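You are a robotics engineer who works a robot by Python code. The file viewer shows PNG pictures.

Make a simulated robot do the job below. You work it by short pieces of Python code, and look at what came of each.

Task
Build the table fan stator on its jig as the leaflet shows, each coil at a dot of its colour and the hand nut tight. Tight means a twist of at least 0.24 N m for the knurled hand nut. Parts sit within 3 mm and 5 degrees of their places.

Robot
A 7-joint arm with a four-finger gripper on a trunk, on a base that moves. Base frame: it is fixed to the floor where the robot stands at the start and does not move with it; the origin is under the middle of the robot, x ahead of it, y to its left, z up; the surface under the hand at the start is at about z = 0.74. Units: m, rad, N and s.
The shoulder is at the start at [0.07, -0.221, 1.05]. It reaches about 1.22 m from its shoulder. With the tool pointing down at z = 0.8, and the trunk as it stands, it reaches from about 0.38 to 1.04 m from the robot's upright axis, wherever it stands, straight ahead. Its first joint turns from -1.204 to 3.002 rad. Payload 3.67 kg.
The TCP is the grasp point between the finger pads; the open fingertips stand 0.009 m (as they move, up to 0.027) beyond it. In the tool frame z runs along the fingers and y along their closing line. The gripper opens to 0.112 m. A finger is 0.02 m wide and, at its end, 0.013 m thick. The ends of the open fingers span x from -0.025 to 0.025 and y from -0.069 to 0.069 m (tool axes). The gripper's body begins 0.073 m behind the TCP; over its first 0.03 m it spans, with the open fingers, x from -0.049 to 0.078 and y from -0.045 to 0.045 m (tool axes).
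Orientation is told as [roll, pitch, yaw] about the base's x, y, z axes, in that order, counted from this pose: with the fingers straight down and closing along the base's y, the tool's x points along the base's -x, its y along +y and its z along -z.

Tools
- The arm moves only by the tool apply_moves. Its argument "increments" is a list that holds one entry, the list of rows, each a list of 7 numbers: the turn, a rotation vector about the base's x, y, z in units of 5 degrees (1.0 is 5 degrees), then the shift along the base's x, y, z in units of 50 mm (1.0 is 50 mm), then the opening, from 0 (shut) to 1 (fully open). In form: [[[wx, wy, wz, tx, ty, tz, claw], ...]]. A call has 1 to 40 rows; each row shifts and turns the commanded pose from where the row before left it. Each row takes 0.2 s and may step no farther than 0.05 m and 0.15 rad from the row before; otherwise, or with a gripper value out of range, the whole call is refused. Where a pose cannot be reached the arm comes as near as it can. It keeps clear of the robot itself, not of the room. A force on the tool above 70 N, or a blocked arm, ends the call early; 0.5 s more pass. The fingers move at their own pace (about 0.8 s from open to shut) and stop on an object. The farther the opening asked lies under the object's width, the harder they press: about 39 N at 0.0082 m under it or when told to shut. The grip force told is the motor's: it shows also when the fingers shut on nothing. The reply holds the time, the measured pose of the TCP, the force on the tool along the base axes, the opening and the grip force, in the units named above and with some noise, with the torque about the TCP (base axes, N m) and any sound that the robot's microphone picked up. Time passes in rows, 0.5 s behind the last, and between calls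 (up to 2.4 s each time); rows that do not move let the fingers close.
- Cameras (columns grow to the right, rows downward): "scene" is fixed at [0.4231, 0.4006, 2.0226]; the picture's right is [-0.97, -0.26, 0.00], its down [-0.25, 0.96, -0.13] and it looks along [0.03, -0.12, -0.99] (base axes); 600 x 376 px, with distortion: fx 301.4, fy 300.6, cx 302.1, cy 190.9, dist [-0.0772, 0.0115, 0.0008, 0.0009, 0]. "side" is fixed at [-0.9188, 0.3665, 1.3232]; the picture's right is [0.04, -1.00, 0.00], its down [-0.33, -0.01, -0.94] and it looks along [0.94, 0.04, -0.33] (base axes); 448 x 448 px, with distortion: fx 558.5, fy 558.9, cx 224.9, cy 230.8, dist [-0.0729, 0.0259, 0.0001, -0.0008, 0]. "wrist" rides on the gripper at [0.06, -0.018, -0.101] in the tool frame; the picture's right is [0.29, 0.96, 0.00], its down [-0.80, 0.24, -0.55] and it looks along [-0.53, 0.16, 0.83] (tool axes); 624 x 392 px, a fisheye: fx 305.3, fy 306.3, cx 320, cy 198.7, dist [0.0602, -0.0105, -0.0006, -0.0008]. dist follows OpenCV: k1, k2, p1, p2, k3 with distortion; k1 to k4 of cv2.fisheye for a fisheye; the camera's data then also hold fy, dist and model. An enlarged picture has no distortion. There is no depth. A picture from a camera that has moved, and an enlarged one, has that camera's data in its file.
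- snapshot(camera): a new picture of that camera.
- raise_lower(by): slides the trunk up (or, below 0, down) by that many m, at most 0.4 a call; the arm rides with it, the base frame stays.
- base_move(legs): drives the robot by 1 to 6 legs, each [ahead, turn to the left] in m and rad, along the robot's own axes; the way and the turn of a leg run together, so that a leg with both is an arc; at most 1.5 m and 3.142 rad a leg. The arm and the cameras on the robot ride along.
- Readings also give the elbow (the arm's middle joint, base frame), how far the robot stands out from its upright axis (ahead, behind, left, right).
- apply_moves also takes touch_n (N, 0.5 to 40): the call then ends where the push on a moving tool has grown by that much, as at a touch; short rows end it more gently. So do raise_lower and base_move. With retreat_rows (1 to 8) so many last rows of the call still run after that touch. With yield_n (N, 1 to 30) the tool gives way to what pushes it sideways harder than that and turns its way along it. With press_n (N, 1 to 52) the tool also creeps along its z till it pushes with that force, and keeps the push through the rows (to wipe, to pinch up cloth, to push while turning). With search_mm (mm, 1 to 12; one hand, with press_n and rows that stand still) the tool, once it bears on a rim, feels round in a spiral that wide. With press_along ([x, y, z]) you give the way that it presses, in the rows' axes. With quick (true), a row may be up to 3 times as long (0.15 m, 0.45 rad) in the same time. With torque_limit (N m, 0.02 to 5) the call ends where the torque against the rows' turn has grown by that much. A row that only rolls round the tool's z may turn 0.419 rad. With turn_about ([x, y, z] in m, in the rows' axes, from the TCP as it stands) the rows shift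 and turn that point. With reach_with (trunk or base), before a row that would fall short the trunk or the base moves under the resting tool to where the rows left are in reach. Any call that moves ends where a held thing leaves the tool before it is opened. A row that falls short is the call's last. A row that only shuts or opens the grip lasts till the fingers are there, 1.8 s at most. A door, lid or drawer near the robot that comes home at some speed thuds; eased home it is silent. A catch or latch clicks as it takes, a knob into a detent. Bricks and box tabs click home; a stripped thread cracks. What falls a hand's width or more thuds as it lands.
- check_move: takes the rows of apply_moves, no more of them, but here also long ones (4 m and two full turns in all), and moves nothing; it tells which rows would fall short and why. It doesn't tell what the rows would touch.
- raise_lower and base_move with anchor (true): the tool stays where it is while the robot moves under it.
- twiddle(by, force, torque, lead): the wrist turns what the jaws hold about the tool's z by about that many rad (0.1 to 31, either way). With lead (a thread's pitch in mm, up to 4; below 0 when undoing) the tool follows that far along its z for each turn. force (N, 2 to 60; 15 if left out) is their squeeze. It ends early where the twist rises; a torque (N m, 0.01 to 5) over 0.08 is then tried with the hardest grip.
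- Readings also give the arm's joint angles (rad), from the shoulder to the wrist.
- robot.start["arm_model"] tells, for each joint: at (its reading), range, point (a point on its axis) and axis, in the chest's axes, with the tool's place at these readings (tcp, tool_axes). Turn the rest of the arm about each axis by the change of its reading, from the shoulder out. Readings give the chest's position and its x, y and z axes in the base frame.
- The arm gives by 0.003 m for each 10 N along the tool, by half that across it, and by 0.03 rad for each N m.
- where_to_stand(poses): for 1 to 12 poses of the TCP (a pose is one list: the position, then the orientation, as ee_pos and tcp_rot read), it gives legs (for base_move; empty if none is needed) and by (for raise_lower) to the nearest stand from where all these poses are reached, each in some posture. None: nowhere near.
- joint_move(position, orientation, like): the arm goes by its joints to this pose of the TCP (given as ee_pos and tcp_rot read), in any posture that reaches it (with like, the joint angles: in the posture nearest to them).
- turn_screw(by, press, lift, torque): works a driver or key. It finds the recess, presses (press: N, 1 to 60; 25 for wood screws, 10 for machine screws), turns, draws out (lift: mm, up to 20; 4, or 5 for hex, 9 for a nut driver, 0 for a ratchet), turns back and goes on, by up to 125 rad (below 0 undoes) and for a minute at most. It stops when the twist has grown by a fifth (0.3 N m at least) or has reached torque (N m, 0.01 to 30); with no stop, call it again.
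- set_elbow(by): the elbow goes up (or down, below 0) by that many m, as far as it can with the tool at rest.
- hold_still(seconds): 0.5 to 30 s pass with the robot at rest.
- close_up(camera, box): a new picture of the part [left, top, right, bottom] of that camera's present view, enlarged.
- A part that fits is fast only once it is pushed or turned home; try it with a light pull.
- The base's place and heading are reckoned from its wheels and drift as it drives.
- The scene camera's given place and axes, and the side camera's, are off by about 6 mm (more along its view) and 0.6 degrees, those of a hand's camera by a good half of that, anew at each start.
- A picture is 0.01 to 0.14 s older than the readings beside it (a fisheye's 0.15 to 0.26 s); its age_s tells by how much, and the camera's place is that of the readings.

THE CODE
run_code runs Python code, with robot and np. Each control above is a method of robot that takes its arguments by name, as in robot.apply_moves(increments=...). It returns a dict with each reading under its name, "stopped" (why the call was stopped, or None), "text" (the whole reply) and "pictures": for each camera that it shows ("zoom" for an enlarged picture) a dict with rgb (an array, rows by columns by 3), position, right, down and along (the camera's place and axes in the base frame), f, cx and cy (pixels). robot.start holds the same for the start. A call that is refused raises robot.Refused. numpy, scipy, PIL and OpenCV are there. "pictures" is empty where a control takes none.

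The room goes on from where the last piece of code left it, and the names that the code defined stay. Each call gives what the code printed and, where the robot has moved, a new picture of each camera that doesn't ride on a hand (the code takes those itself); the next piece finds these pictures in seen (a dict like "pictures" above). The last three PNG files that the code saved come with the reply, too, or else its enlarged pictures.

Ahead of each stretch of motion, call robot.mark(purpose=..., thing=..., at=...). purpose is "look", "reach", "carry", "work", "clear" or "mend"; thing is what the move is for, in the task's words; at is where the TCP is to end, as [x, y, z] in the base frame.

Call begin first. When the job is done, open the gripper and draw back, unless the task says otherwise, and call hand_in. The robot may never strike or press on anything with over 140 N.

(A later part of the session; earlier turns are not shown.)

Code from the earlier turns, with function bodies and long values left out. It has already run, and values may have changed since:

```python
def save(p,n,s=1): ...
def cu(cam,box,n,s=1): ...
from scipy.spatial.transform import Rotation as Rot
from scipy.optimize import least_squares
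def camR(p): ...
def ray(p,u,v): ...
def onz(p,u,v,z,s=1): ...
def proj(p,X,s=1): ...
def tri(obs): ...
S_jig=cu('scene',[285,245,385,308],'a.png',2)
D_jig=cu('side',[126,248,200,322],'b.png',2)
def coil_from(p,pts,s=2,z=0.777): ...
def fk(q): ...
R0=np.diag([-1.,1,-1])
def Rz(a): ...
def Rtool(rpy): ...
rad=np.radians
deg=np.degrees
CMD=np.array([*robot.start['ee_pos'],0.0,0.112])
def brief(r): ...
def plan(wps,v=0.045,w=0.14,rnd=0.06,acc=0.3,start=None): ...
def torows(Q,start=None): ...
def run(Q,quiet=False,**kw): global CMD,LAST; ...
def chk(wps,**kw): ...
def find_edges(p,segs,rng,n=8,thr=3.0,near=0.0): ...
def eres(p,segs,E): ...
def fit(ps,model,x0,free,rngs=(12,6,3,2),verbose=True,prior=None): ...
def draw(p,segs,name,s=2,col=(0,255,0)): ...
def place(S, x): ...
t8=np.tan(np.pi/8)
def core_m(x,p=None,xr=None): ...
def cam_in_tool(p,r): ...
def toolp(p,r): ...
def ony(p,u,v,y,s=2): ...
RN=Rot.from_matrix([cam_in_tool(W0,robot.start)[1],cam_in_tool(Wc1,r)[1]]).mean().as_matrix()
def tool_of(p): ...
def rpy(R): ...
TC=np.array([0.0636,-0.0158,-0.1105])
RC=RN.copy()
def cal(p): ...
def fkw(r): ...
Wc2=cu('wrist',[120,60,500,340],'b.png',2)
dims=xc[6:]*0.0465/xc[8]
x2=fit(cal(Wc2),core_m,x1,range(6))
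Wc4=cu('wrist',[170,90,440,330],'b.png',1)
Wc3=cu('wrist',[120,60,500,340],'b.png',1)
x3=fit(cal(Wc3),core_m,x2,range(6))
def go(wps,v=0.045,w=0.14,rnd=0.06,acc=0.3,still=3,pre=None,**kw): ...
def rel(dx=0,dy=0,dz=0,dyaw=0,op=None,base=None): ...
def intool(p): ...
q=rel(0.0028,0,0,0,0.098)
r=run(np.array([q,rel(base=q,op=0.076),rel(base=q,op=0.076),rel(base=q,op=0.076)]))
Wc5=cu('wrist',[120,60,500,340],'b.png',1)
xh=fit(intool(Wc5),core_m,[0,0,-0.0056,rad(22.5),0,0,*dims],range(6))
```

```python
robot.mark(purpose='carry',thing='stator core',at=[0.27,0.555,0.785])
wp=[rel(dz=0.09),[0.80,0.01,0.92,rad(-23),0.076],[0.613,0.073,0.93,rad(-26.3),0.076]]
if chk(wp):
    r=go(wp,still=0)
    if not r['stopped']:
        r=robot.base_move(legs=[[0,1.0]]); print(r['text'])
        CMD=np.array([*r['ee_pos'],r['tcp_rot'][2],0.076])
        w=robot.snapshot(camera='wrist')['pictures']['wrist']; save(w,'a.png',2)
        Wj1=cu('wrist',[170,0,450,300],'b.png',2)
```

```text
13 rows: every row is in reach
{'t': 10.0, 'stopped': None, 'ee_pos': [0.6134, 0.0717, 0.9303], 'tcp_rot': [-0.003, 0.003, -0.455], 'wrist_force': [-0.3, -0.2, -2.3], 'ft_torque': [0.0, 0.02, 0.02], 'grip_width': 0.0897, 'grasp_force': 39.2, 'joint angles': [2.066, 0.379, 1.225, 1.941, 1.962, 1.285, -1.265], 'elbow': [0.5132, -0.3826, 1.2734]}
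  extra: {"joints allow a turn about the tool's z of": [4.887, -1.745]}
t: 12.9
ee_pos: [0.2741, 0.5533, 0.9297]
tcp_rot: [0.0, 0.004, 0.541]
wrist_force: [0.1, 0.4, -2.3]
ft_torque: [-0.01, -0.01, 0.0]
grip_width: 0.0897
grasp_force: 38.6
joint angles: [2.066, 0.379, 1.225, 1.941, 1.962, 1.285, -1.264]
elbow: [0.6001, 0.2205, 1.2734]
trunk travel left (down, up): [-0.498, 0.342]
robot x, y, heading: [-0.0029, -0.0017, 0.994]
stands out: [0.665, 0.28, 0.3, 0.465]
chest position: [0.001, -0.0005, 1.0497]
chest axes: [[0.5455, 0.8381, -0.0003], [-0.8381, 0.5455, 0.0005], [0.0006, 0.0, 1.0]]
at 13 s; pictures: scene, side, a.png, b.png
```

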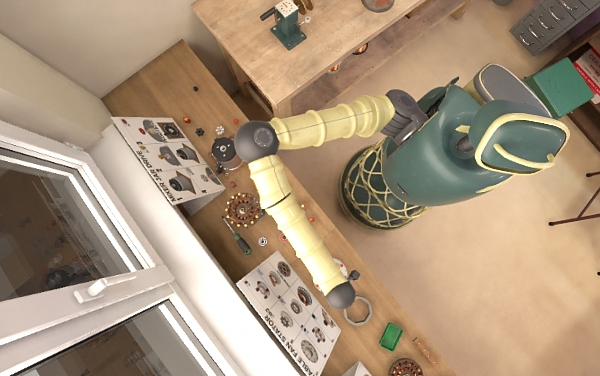

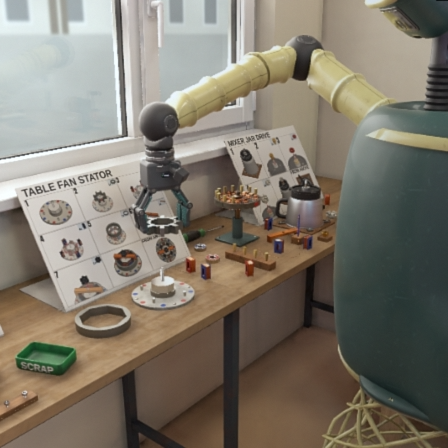

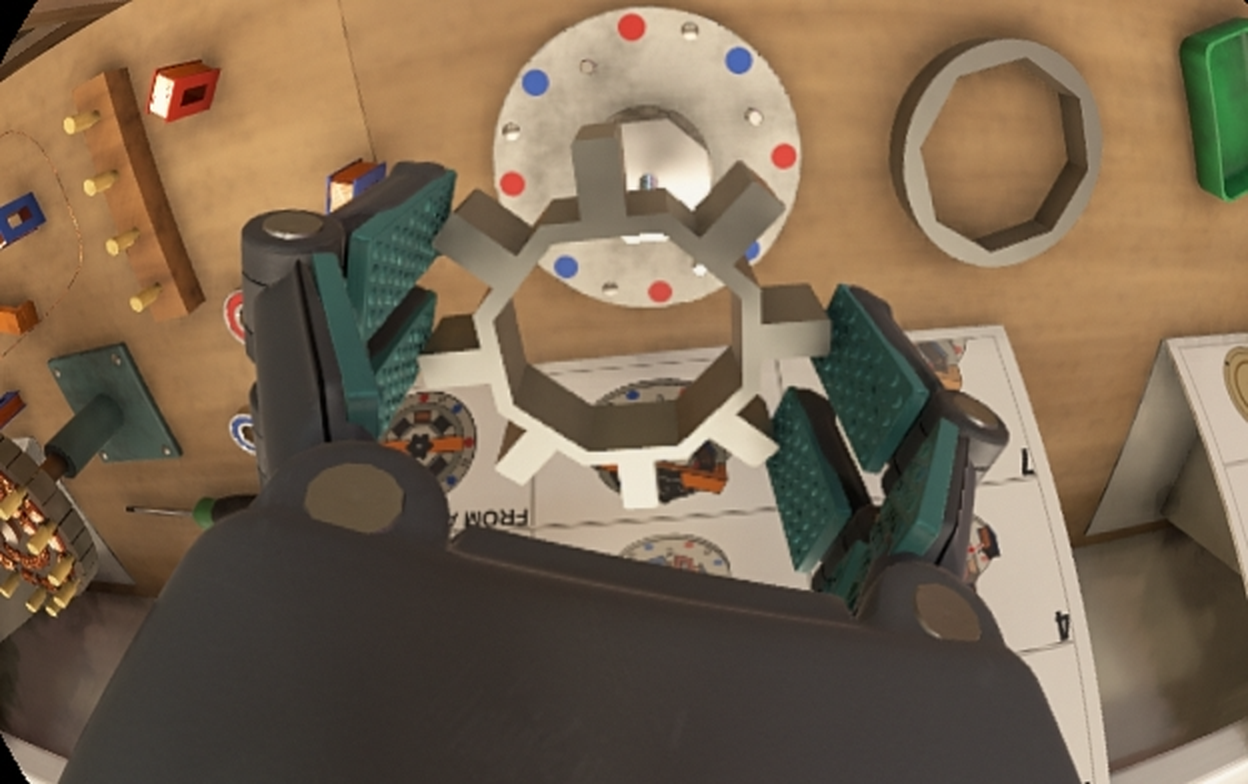

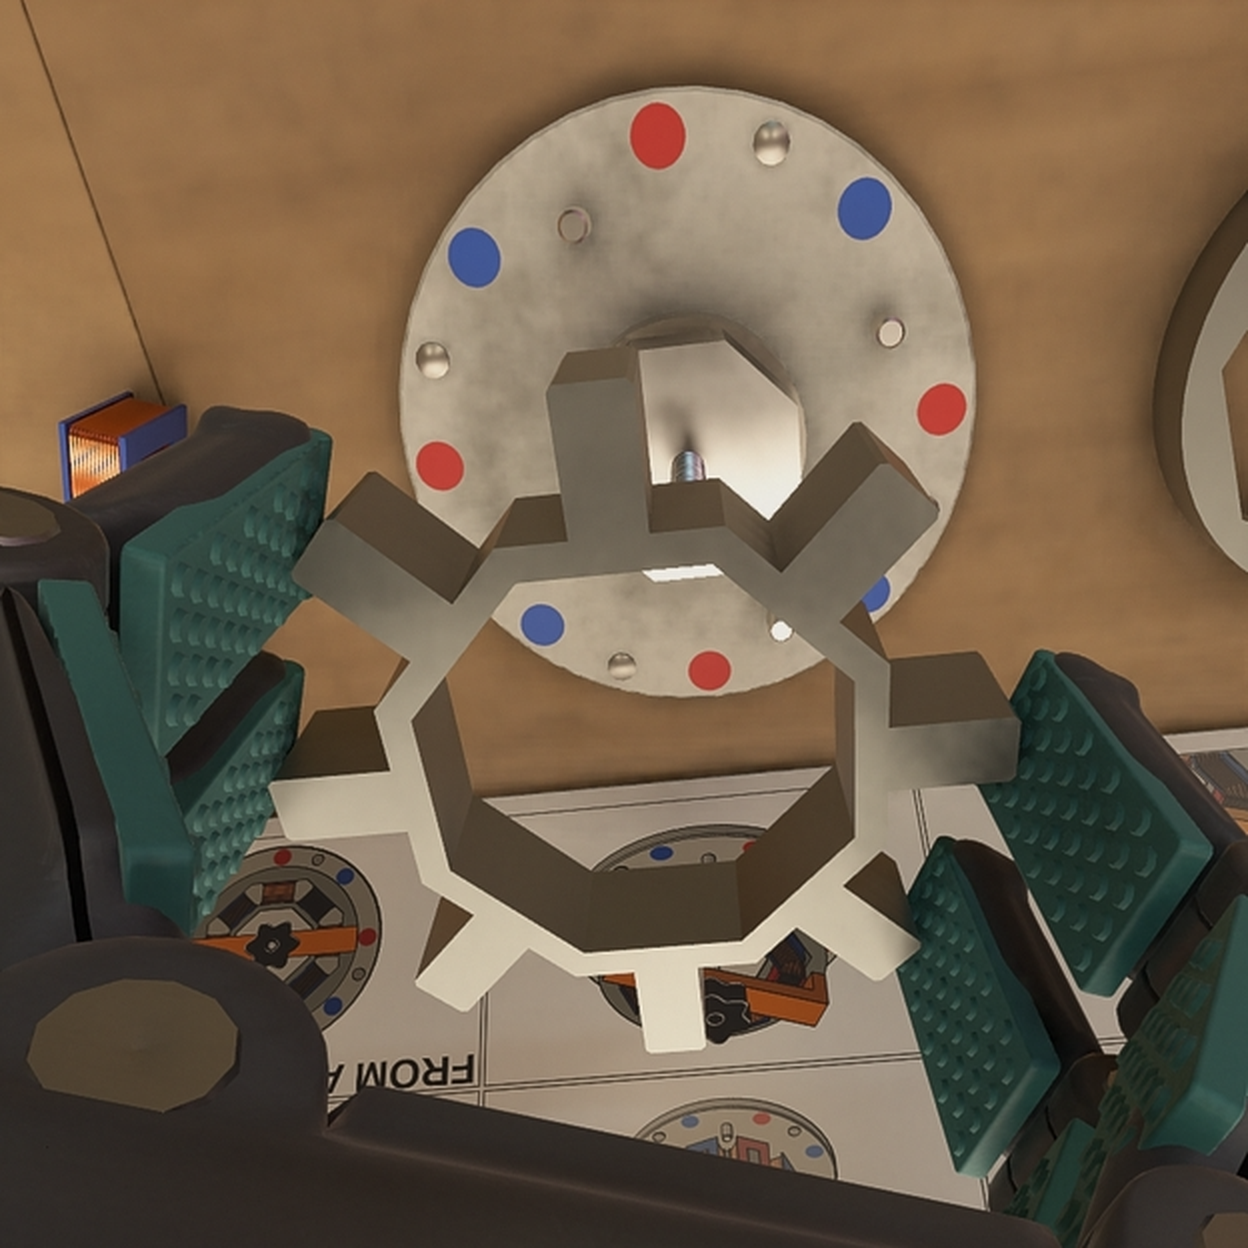

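```python
RC=R0@Rot.from_rotvec([0.0012,-0.006,0.0027]).as_matrix()@R0@RN
xh=fit(intool(Wc5),core_m,[0.0014,0,-0.0056,rad(22.5),0,0,*dims],range(6))
def circ(c,r,n=16,a0=0,a1=2*np.pi):
    a=np.linspace(a0,a1,n+1); r=r/np.cos((a[1]-a[0])/2)**0.75; P=np.c_[c[0]+r*np.cos(a),c[1]+r*np.sin(a),np.full(n+1,c[2])]; return np.stack([P[:-1],P[1:]],1)
def dots_m(x,p=None,xr=None):
    return place(np.concatenate([circ(Rz(k*np.pi/4)@[x[6],0,0],x[7],12) for k in range(8)]),x)
xsj=fit(S_jig,dots_m,[*onz(S_jig,532.3,361,0.748,2),rad(8.5),0,0,.0655,.006],[0,1,3,6,7],rngs=(3,2,1.5))
def post_m(x,p=None,xr=None):
    ri=x[8]; return place(np.array([np.array([[ri,-ri*t8,x[9]],[ri,ri*t8,x[9]]])@Rz(k*np.pi/4).T for k in range(8)]),x)
fit(S_jig,post_m,[*xsj,.026,.031],[8,9],rngs=(3,2,1.5))
p=cal(Wj1)
D=np.array([onz(p,*q,0.748,2) for q in [(657,135),(709,671),(440,466),(941,409)]]); print(D.mean(0),np.linalg.norm(D[0]-D[1]),np.linalg.norm(D[2]-D[3]),deg(np.arctan2(*(D[1]-D[0])[1::-1])))
sc=2*xsj[6]/np.linalg.norm(D[0]-D[1]); c=p['position']+(D.mean(0)-p['position'])*sc
xj=fit(p,dots_m,[*c,np.arctan2(*(D[1]-D[0])[1::-1])-np.pi/4,0,0,*xsj[6:]],range(6),rngs=(4,2,1.5))
xj1=xj.copy()
xh1=fit(intool(Wj1),core_m,xh,range(6),rngs=(5,3,2))
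print(tool_of(p)[0],rpy(tool_of(p)[1]),CMD)
Wr1=cu('wrist',[435,5,565,140],'b.png',2)
Wl1=cu('wrist',[0,0,220,240],'c.png',2)
```

```text
fit [ 0.0014 -0.0002 -0.0052  0.3927 -0.001   0.0005  0.0265  0.0307  0.0465  0.0045] n 283 med 0.05 inl 1.00
fit [0.2654 0.554  0.748  0.1497 0.     0.     0.0657 0.0062] n 96 med 0.10 inl 1.00
fit [0.2654 0.554  0.748  0.1497 0.     0.     0.0657 0.0062 0.0265 0.0289] n 46 med 0.09 inl 1.00
[0.2674 0.5564 0.748 ] 0.13085111974277158 0.1303644988332861 53.96141244121353
fit [0.2677 0.5567 0.7464 0.1565 0.0005 0.0034 0.0657 0.0062] n 90 med 0.13 inl 0.99
fit [ 0.0014 -0.0002 -0.0052  0.393  -0.0001 -0.001   0.0265  0.0307  0.0465  0.0045] n 318 med 0.08 inl 0.98
[0.2733 0.5526 0.9275] [-0.002   0.004   0.5378] [0.2741 0.5533 0.9297 0.541  0.076 ]
at 13 s; pictures: b.png, c.png
```

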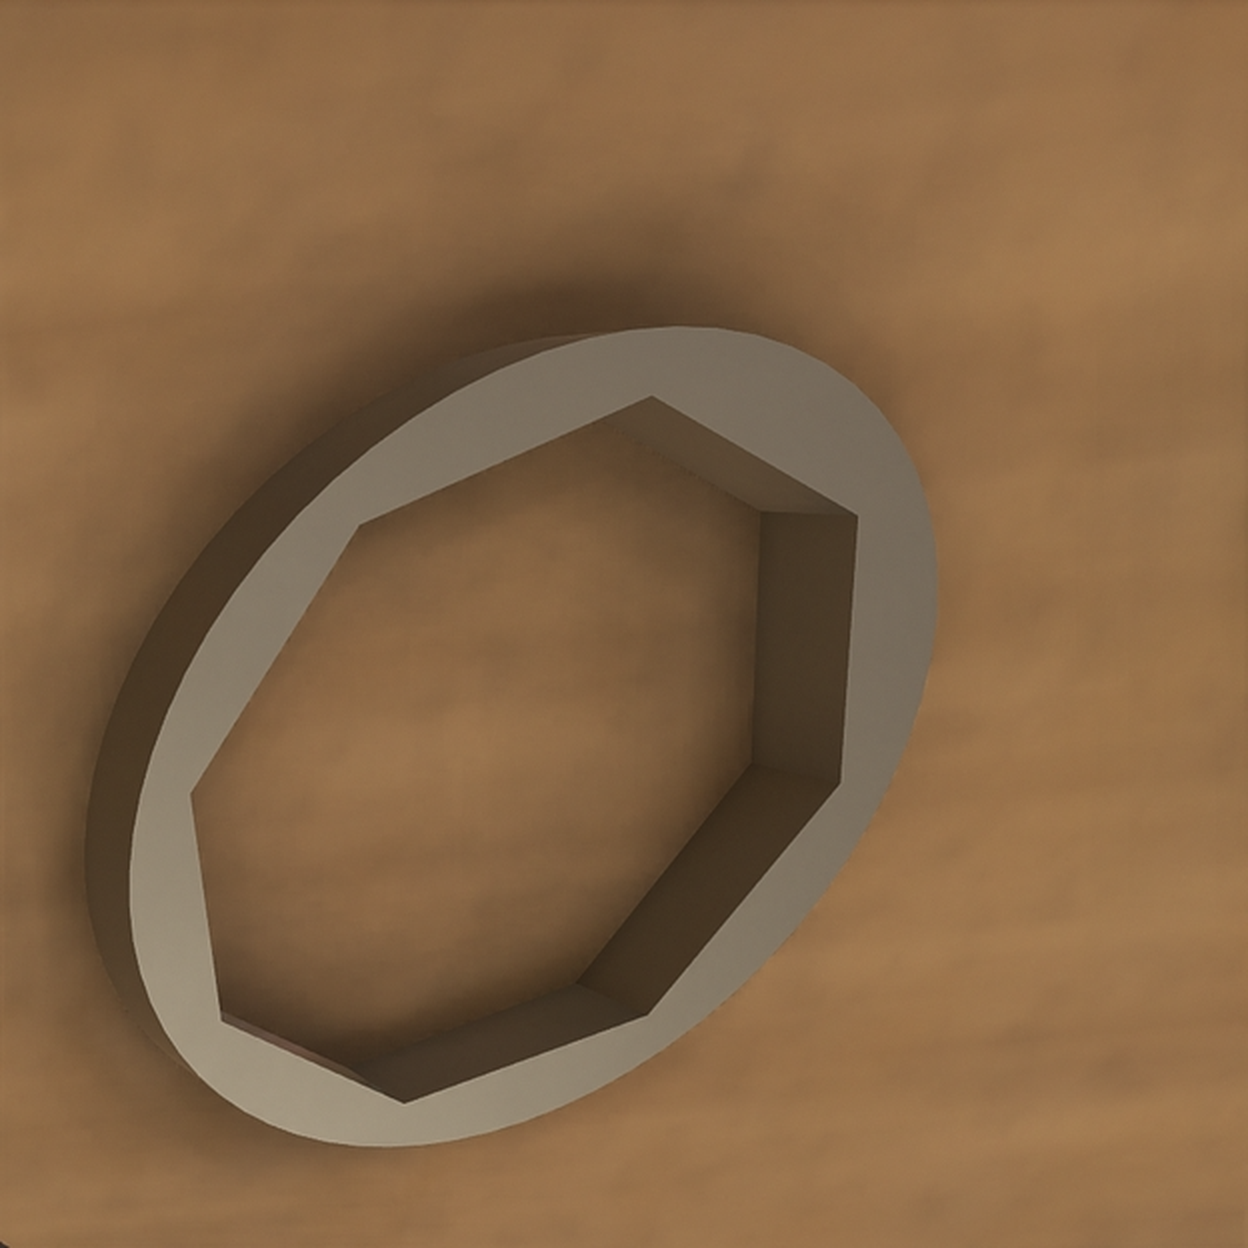

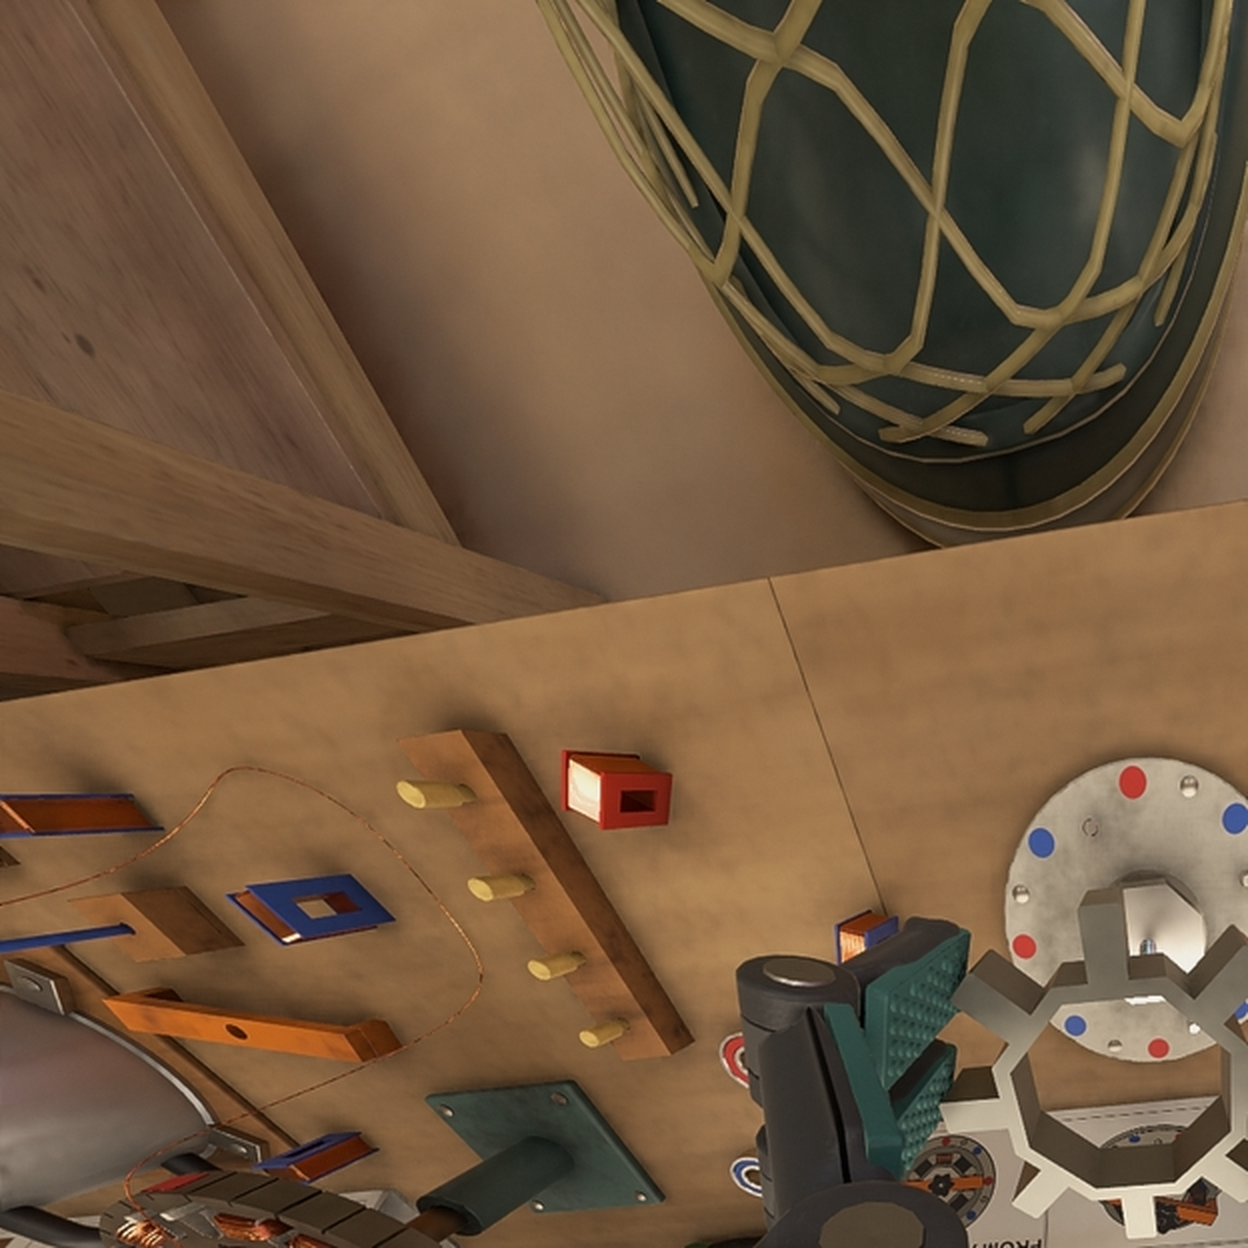

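```python
def hp(p,cmd=None):
    cmd=CMD if cmd is None else cmd
    e=rpy(tool_of(p)[1]); R=Rtool([e[0],e[1],cmd[3]]); q=dict(p); q['raw']=p.get('raw',p); Rc=R@RC
    q.update(position=cmd[:3]+R@TC,right=Rc[:,0],down=Rc[:,1],along=Rc[:,2],cmd=cmd.copy()); return q
def look(box,name=None,s=2):
    p=robot.close_up(camera='wrist',box=[int(b) for b in box])['pictures']['zoom']
    if name: save(p,name,s)
    return hp(p)
xj=fit(hp(Wj1),dots_m,xj+np.r_[.0008,.0007,.002,.003,0,0,0,0],range(6),rngs=(4,2,1.5))
yaw=xj[3]+rad(22.5); t=xj[:3]-Rz(yaw)@xh[:3]+[0,0,0.031+0.005+0.020]
r=go([[t[0],t[1],0.86,yaw,0.076],[*t,yaw,0.076]],v=0.025)
Wj2=look([130,20,490,330])
xj=fit(Wj2,dots_m,xj,range(6),rngs=(6,3,2))
def held(xh,cmd=None):
    cmd=CMD if cmd is None else cmd
    x=np.array(xh,float); x[:3]=cmd[:3]+Rz(cmd[3])@x[:3]; x[3]+=cmd[3]; x[4:6]=(Rz(cmd[3])@[x[4],x[5],0])[:2]; return x
xk=fit(Wj2,core_m,held(xh),range(6),rngs=(4,2))
draw(Wj2,np.concatenate([dots_m(xj),core_m(xk),post_m([*xj,.0262,.030])]),'a.png')
Dj=cu('side',[126,248,200,322],'b.png',2)
```

```text
fit [0.2684 0.5574 0.7486 0.1597 0.0005 0.0034 0.0657 0.0062] n 90 med 0.13 inl 0.99
{'t': 15.2, 'stopped': None, 'ee_pos': [0.2671, 0.5566, 0.8111], 'tcp_rot': [-0.002, 0.001, 0.547], 'wrist_force': [-0.3, 0.4, -3.2], 'ft_torque': [-0.02, 0.03, 0.01], 'grip_width': 0.0897, 'grasp_force': 38.9, 'joint angles': [1.946, 0.326, 1.122, 1.951, 1.808, 1.155, -1.201], 'elbow': [0.5981, 0.2636, 1.2178]}
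  extra: {'mean force': [0.53, -0.2, -3.13], "joints allow a turn about the tool's z of": [4.887, -1.745]}
fit [ 0.2685  0.5574  0.7471  0.1648  0.0013 -0.0029  0.0657  0.0062] n 93 med 0.25 inl 0.92
fit [ 0.2684  0.5574  0.8045  0.9451 -0.0035 -0.0004  0.0265  0.0307  0.0465  0.0045] n 283 med 0.08 inl 0.99
at 15 s; pictures: scene, side, a.png, b.png
```

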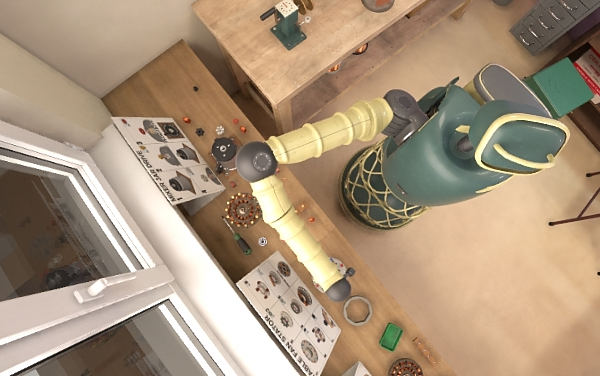

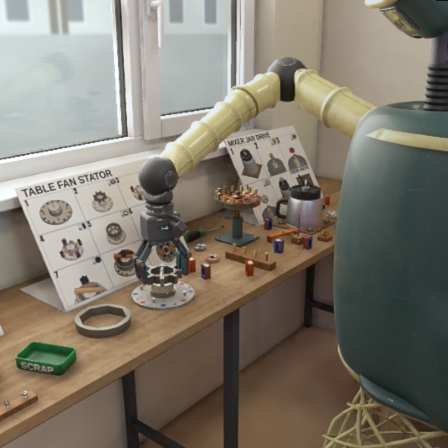

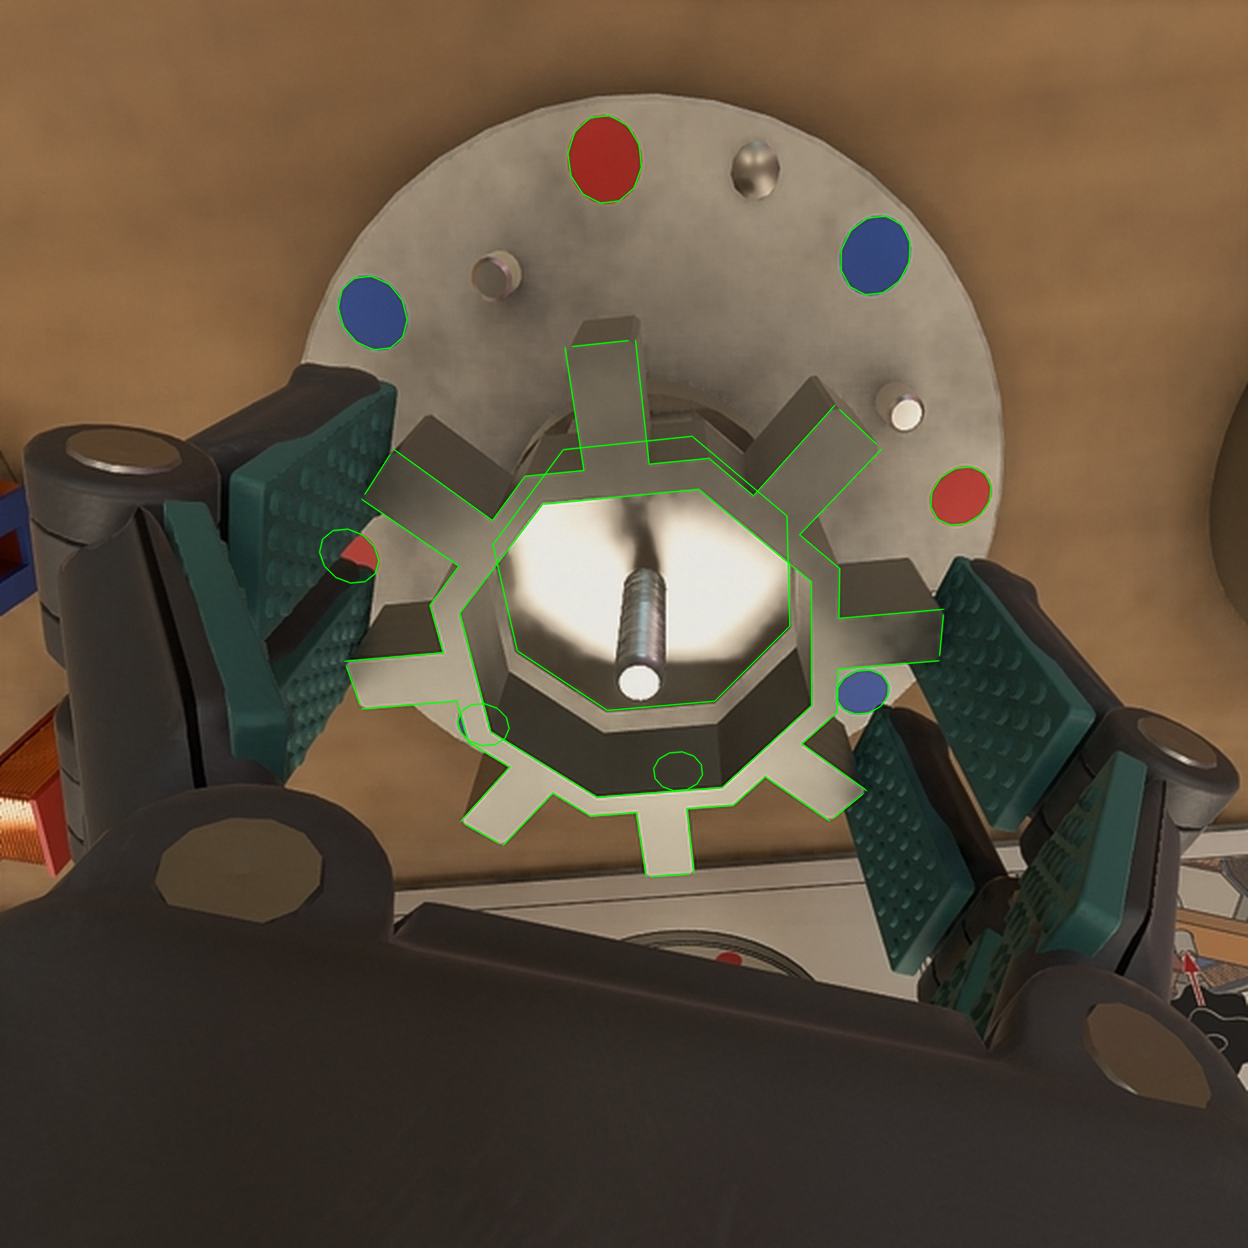

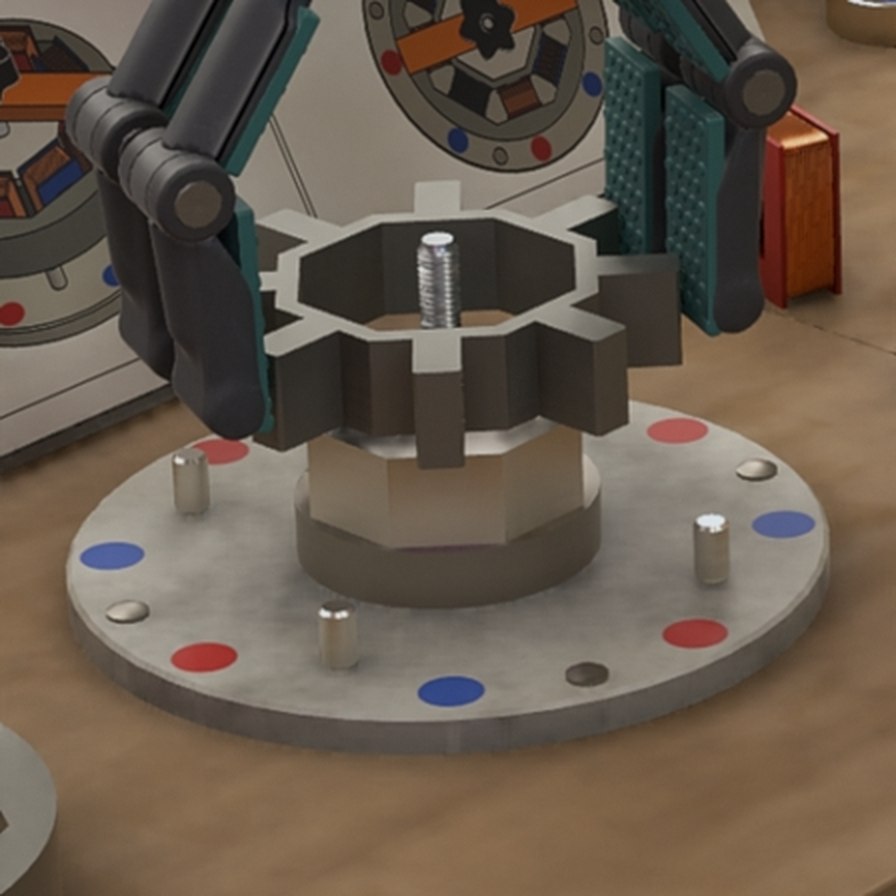

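```python
c0=CMD.copy()
r=go([rel(dz=-0.005,dyaw=0.004),rel(dz=-0.029,dyaw=0.004)],v=0.003,acc=0.6,touch_n=7)
Wj3=look([130,20,490,330])
xj=fit(Wj3,dots_m,xj,range(6),rngs=(8,4,2))
xk=fit(Wj3,core_m,held(xh),range(6),rngs=(6,3,2))
draw(Wj3,np.concatenate([dots_m(xj),core_m(xk)]),'a.png')
Dj=cu('side',[126,248,200,322],'b.png',2)
```

```text
{'t': 18.1, 'stopped': "stopped in row 12: the force on the tool changed by as much as was asked; the commanded pose now lies on the row's line, as far along as the tool got", 'ee_pos': [0.2654, 0.5573, 0.7847], 'tcp_rot': [0.001, 0.0, 0.555], 'wrist_force': [-0.4, -0.8, -2.3], 'ft_torque': [-0.01, 0.03, -0.02], 'grip_width': 0.0897, 'grasp_force': 38.7, 'joint angles': [1.92, 0.318, 1.1, 1.951, 1.768, 1.126, -1.194], 'elbow': [0.5985, 0.266, 1.2055]}
  extra: {"joints allow a turn about the tool's z of": [4.887, -1.745], 'stopped in row 12': "the force on the tool changed by as much as was asked; the commanded pose now lies on the row's line, as far along as the tool got"}
fit [ 0.2668  0.558   0.7474  0.1589  0.0037 -0.0008  0.0657  0.0062] n 116 med 0.30 inl 0.87
fit [ 0.2667  0.5579  0.7795  0.9478  0.0017 -0.0005  0.0265  0.0307  0.0465  0.0045] n 276 med 0.07 inl 0.96
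at 18 s; pictures: scene, side, a.png, b.png
```

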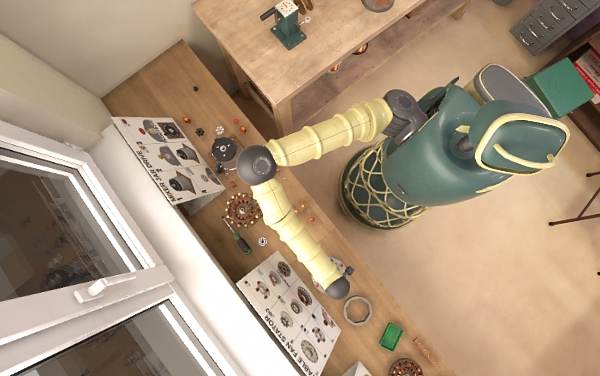

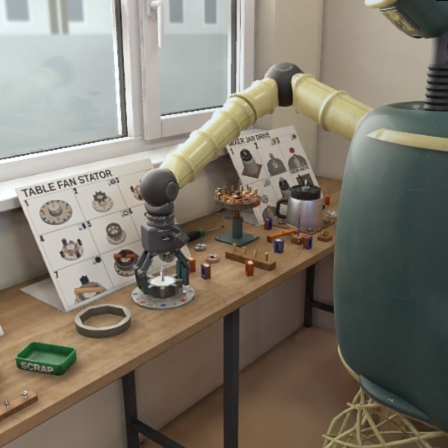

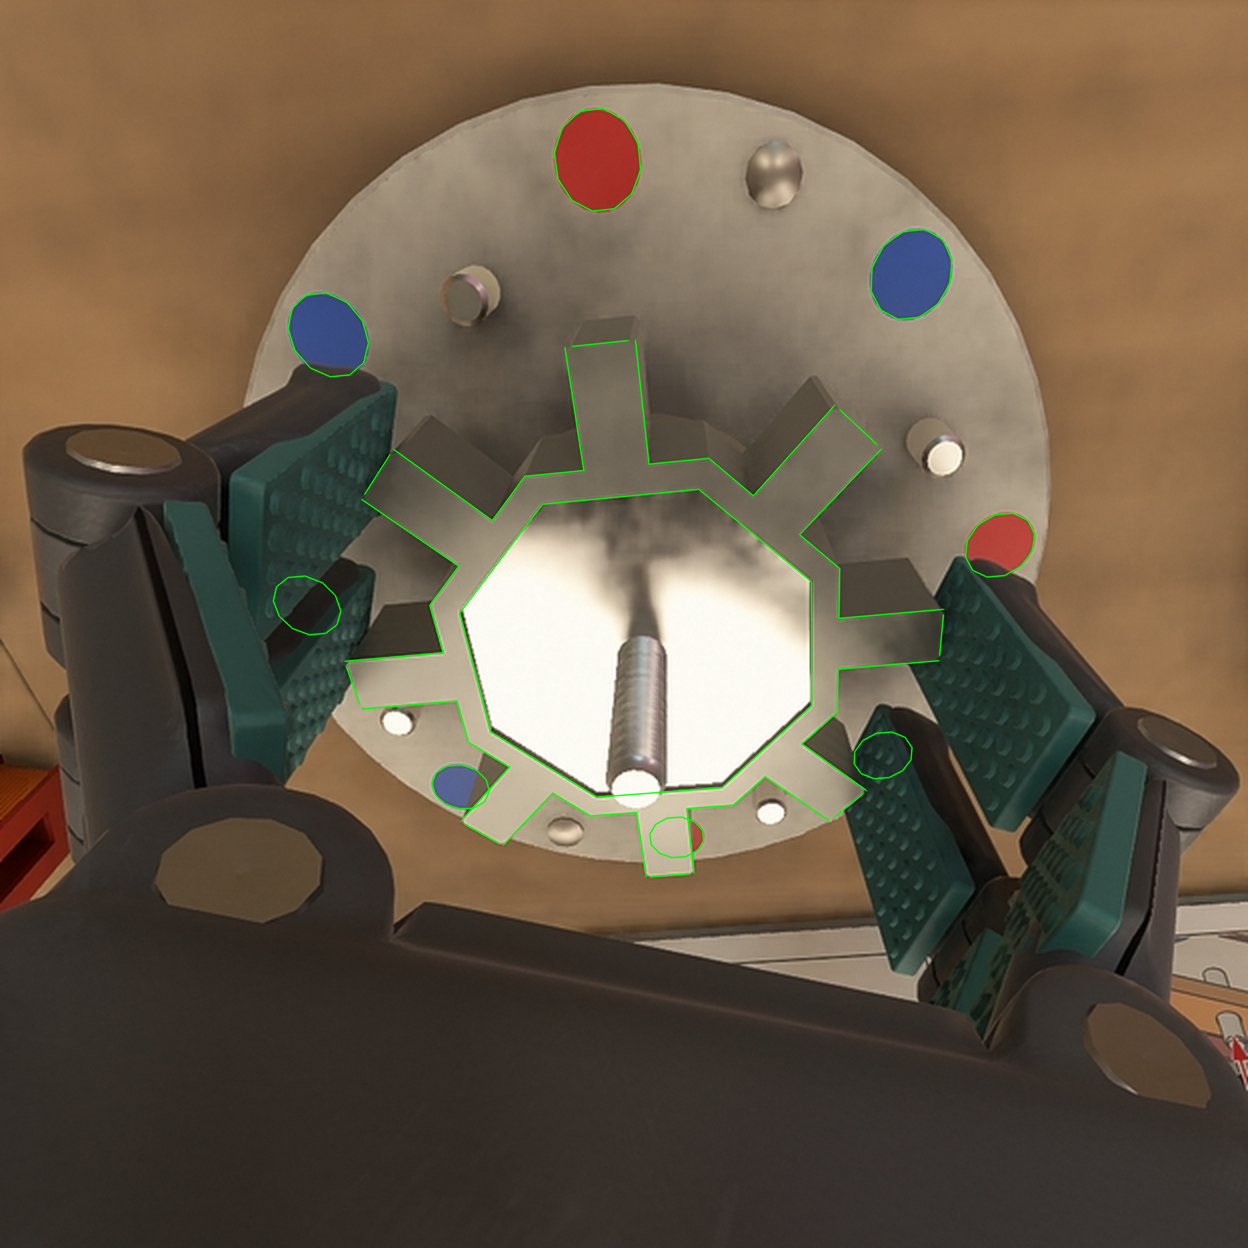

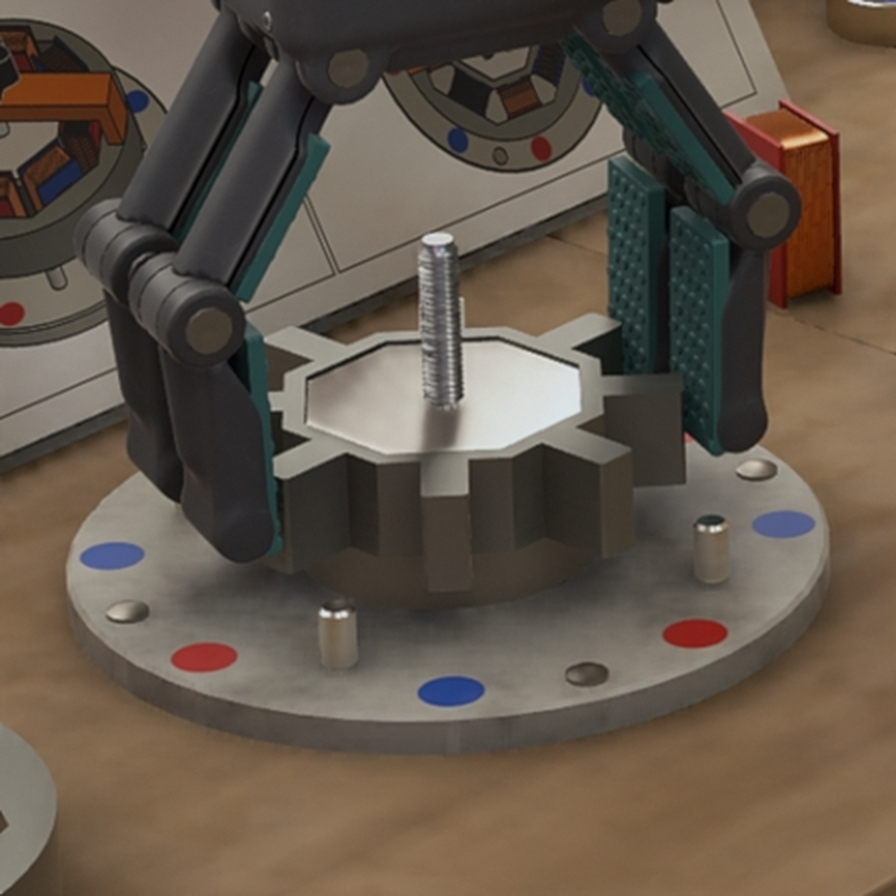

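```python
XK=xk.copy(); XK[3]-=np.pi/4; XK[4:6]=0; XJ=xj.copy()
p=hp(Wl1,np.array([0.2741,0.5533,0.9297,0.541,0.076]))
ca=coil_from(p,[(564,751),(565,806),(603,829),(601,772)]); print(ca)
def u(a): return np.array([np.cos(a),np.sin(a),0.])
psi=rad(106.3); t=ca[0]+0.025*u(psi)
robot.mark(purpose='clear',thing='stator core',at=[CMD[0],CMD[1],0.86])
pre=np.array([rel(op=0.104)])
wp=[rel(dz=0.085,op=0.104),[t[0],t[1],0.87,psi,0.044],[t[0],t[1],0.825,psi,0.044]]
Q=plan(wp,rnd=0.04,start=pre[-1])
print(robot.check_move(increments=[torows(Q)])['text'],len(Q))
r=run(pre,quiet=True)
Wk=look([130,20,490,330]); xk=fit(Wk,core_m,XK,range(6),rngs=(6,3,2))
robot.mark(purpose='reach',thing='red coil',at=[t[0],t[1],0.783])
r=go(wp,rnd=0.04)
w=robot.snapshot(camera='wrist')['pictures']['wrist']; save(w,'a.png',2)
Wa=look([240,40,390,190],'b.png')
```

```text
(array([0.4004, 0.3543, 0.777 ]), np.float64(109.16517232105332), np.float64(0.02207434609146268), np.float64(0.013451117212400252))
every row is in reach 15
fit [ 0.2664  0.5577  0.7793  0.1627  0.0019 -0.0007  0.0265  0.0307  0.0465  0.0045] n 272 med 0.06 inl 0.97
{'t': 22.3, 'stopped': None, 'ee_pos': [0.3954, 0.3753, 0.8247], 'tcp_rot': [0.0, 0.005, 1.854], 'wrist_force': [-0.4, -0.7, 0.2], 'ft_torque': [-0.01, -0.02, 0.04], 'grip_width': 0.0439, 'grasp_force': 0.0, 'joint angles': [1.962, 0.81, 1.126, 2.313, 1.67, 1.281, -2.574], 'elbow': [0.7178, 0.0479, 1.1815]}
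  extra: {'mean force': [-0.18, 0.06, -0.17], "joints allow a turn about the tool's z of": [5.585, -0.349]}
at 22 s; pictures: scene, side, a.png, b.png
```

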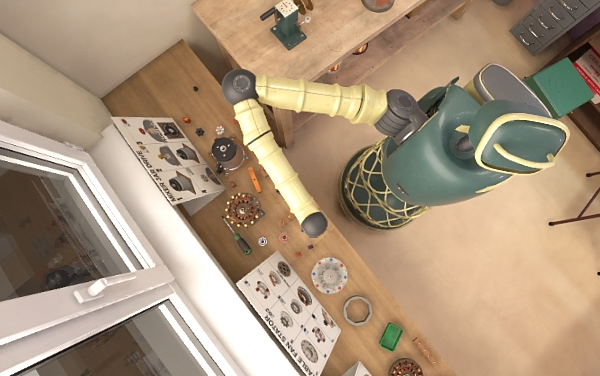

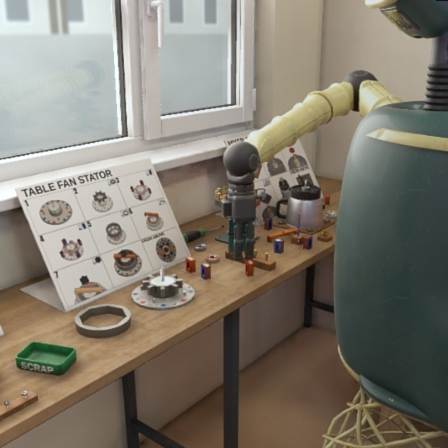

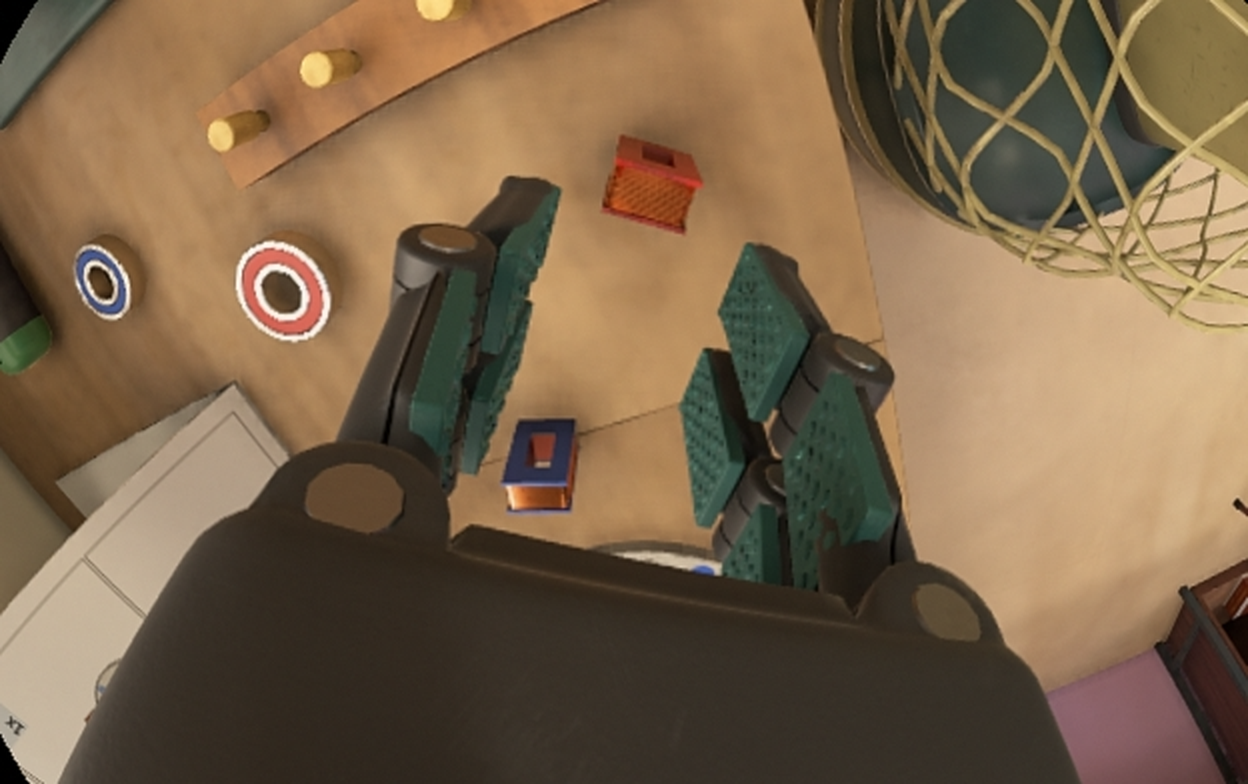

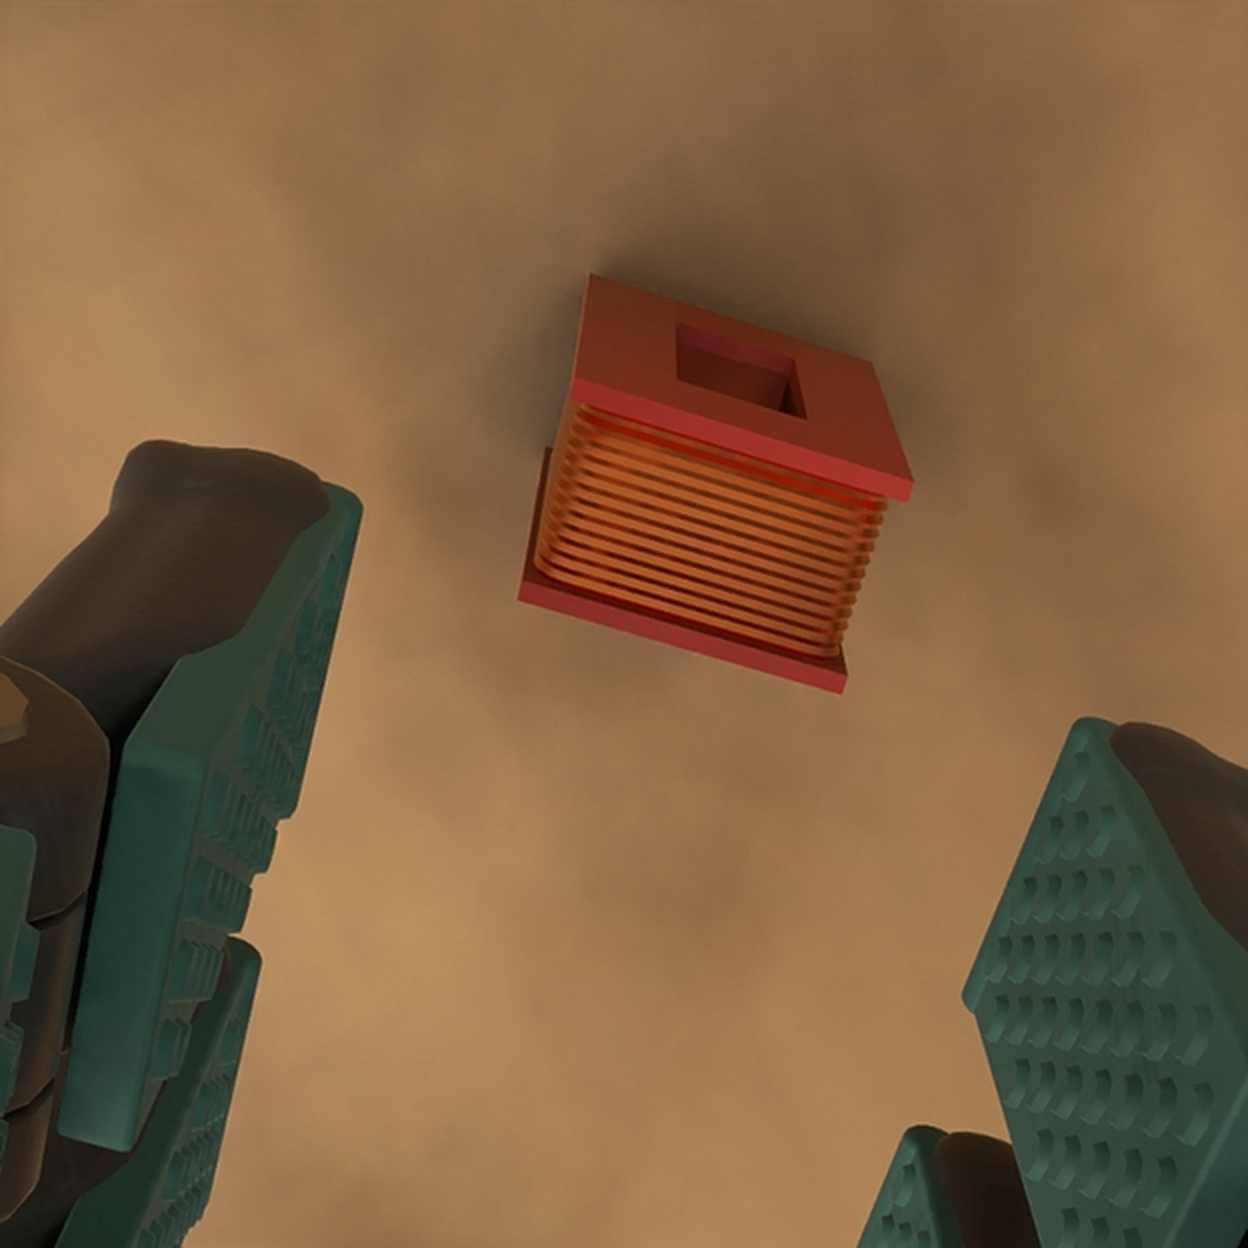

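```python
def coil_m(x,p=None,xr=None):
    hw,ht,hh,a,b,ft=x[6:12]
    S=[[[-ht,-hw,hh],[-ht,hw,hh]],[[-ht,-hw,-hh],[-ht,hw,-hh]],[[-ht,-hw,-hh],[-ht,-hw,hh]],[[-ht,hw,-hh],[-ht,hw,hh]],
       [[-ht,-a,b],[-ht,a,b]],[[-ht,-a,-b],[-ht,a,-b]],[[-ht,-a,-b],[-ht,-a,b]],[[-ht,a,-b],[-ht,a,b]],
       [[ht,-hw,hh],[ht,0,hh]],[[ht,0,hh],[ht,hw,hh]],[[ht-ft,-hw,hh],[ht-ft,hw,hh]],[[-ht+ft,-hw,hh],[-ht+ft,hw,hh]]]
    for s in (-1,1):
        S+=[[[ht,s*hw,hh],[ht-ft,s*hw,hh]],[[-ht,s*hw,hh],[-ht+ft,s*hw,hh]]]
    return place(np.array(S),x)
def cpts(x):
    hw,ht,hh,a,b,ft=x[6:12]
    return place(np.array([[-ht,-hw,hh],[-ht,hw,hh],[ht,hw,hh],[ht,-hw,hh],[-ht,-hw,-hh],[-ht,hw,-hh],[-ht,-a,b],[-ht,a,b],[-ht,a,-b],[-ht,-a,-b]]),x)
uv=np.array([(574,378),(913,482),(842,693),(518,600),(591,273),(872,364),(677,378),(806,419),(793,361),(677,323)])
def mk(y): return np.r_[y[0],y[1],0.7395+y[5],y[2],0,0,y[3],y[4],y[5],y[6],y[7],0.0012]
s=least_squares(lambda y:(proj(Wa,cpts(mk(y)),2)-uv).ravel(),[0.4,0.35,psi,.0113,.0072,.0185,.005,.0105],x_scale=.001); x=mk(s.x); print(x,s.fun)
xa=fit(Wa,coil_m,x,[0,1,3,6,7,8,9,10,11],rngs=(3,2,1.5)); draw(Wa,coil_m(xa),'a.png')
# side camera: sizes
def sidefit(p,uv,x0):
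    def mk(y): return np.r_[x0[0],y[0],y[1],x0[3],0,0,y[2],y[3],y[4],y[5],y[6],0.0012]
    s=least_squares(lambda y:(proj(p,cpts(mk(y)),2)-np.array(uv)).ravel(),[x0[1],x0[2],.0113,.0072,.0185,.005,.0105],x_scale=.001); print(s.fun)
    return fit(p,coil_m,mk(s.x),[1,2,6,7,8,9,10],rngs=(2,1.5))
xb=sidefit(D_jig,[(779,150),(725,113),(786,101),(840,135),(783,308),(729,272),(762,176),(741,161),(743,246),(764,260)],[0.4124,0.502,0.759,rad(-54)])
draw(D_jig,coil_m(xb),'b.png')
```

```text
[0.3997 0.3564 0.7582 1.8659 0.     0.     0.0118 0.0075 0.0187 0.0047 0.0095 0.0012] [ 0.5688 -0.3275  0.5305  0.0497 -0.8021  0.4063 -0.2112 -0.7042 -1.0117  0.6143 -0.1851 -1.419   0.6073  0.8673  0.2505 -0.2379  0.6051 -0.2463
 -0.5555  0.9621]
fit [0.3998 0.3564 0.7582 1.8647 0.     0.     0.0118 0.0076 0.0187 0.0048 0.0101 0.0014] n 99 med 0.05 inl 1.00
[-0.1958 -0.8083 -0.8036  1.942  -0.7466 -0.7811  0.3313 -0.9075 -0.6636 -0.3157 -0.8595 -0.2546  0.9609 -0.3943  0.4947  0.962   0.5432  0.2849
  0.9224  0.2851]
fit [ 0.4124  0.5084  0.7594 -0.9425  0.      0.      0.0116  0.0073  0.0187  0.0044  0.0098  0.0012] n 70 med 0.16 inl 0.86
at 22 s; pictures: a.png, b.png
```

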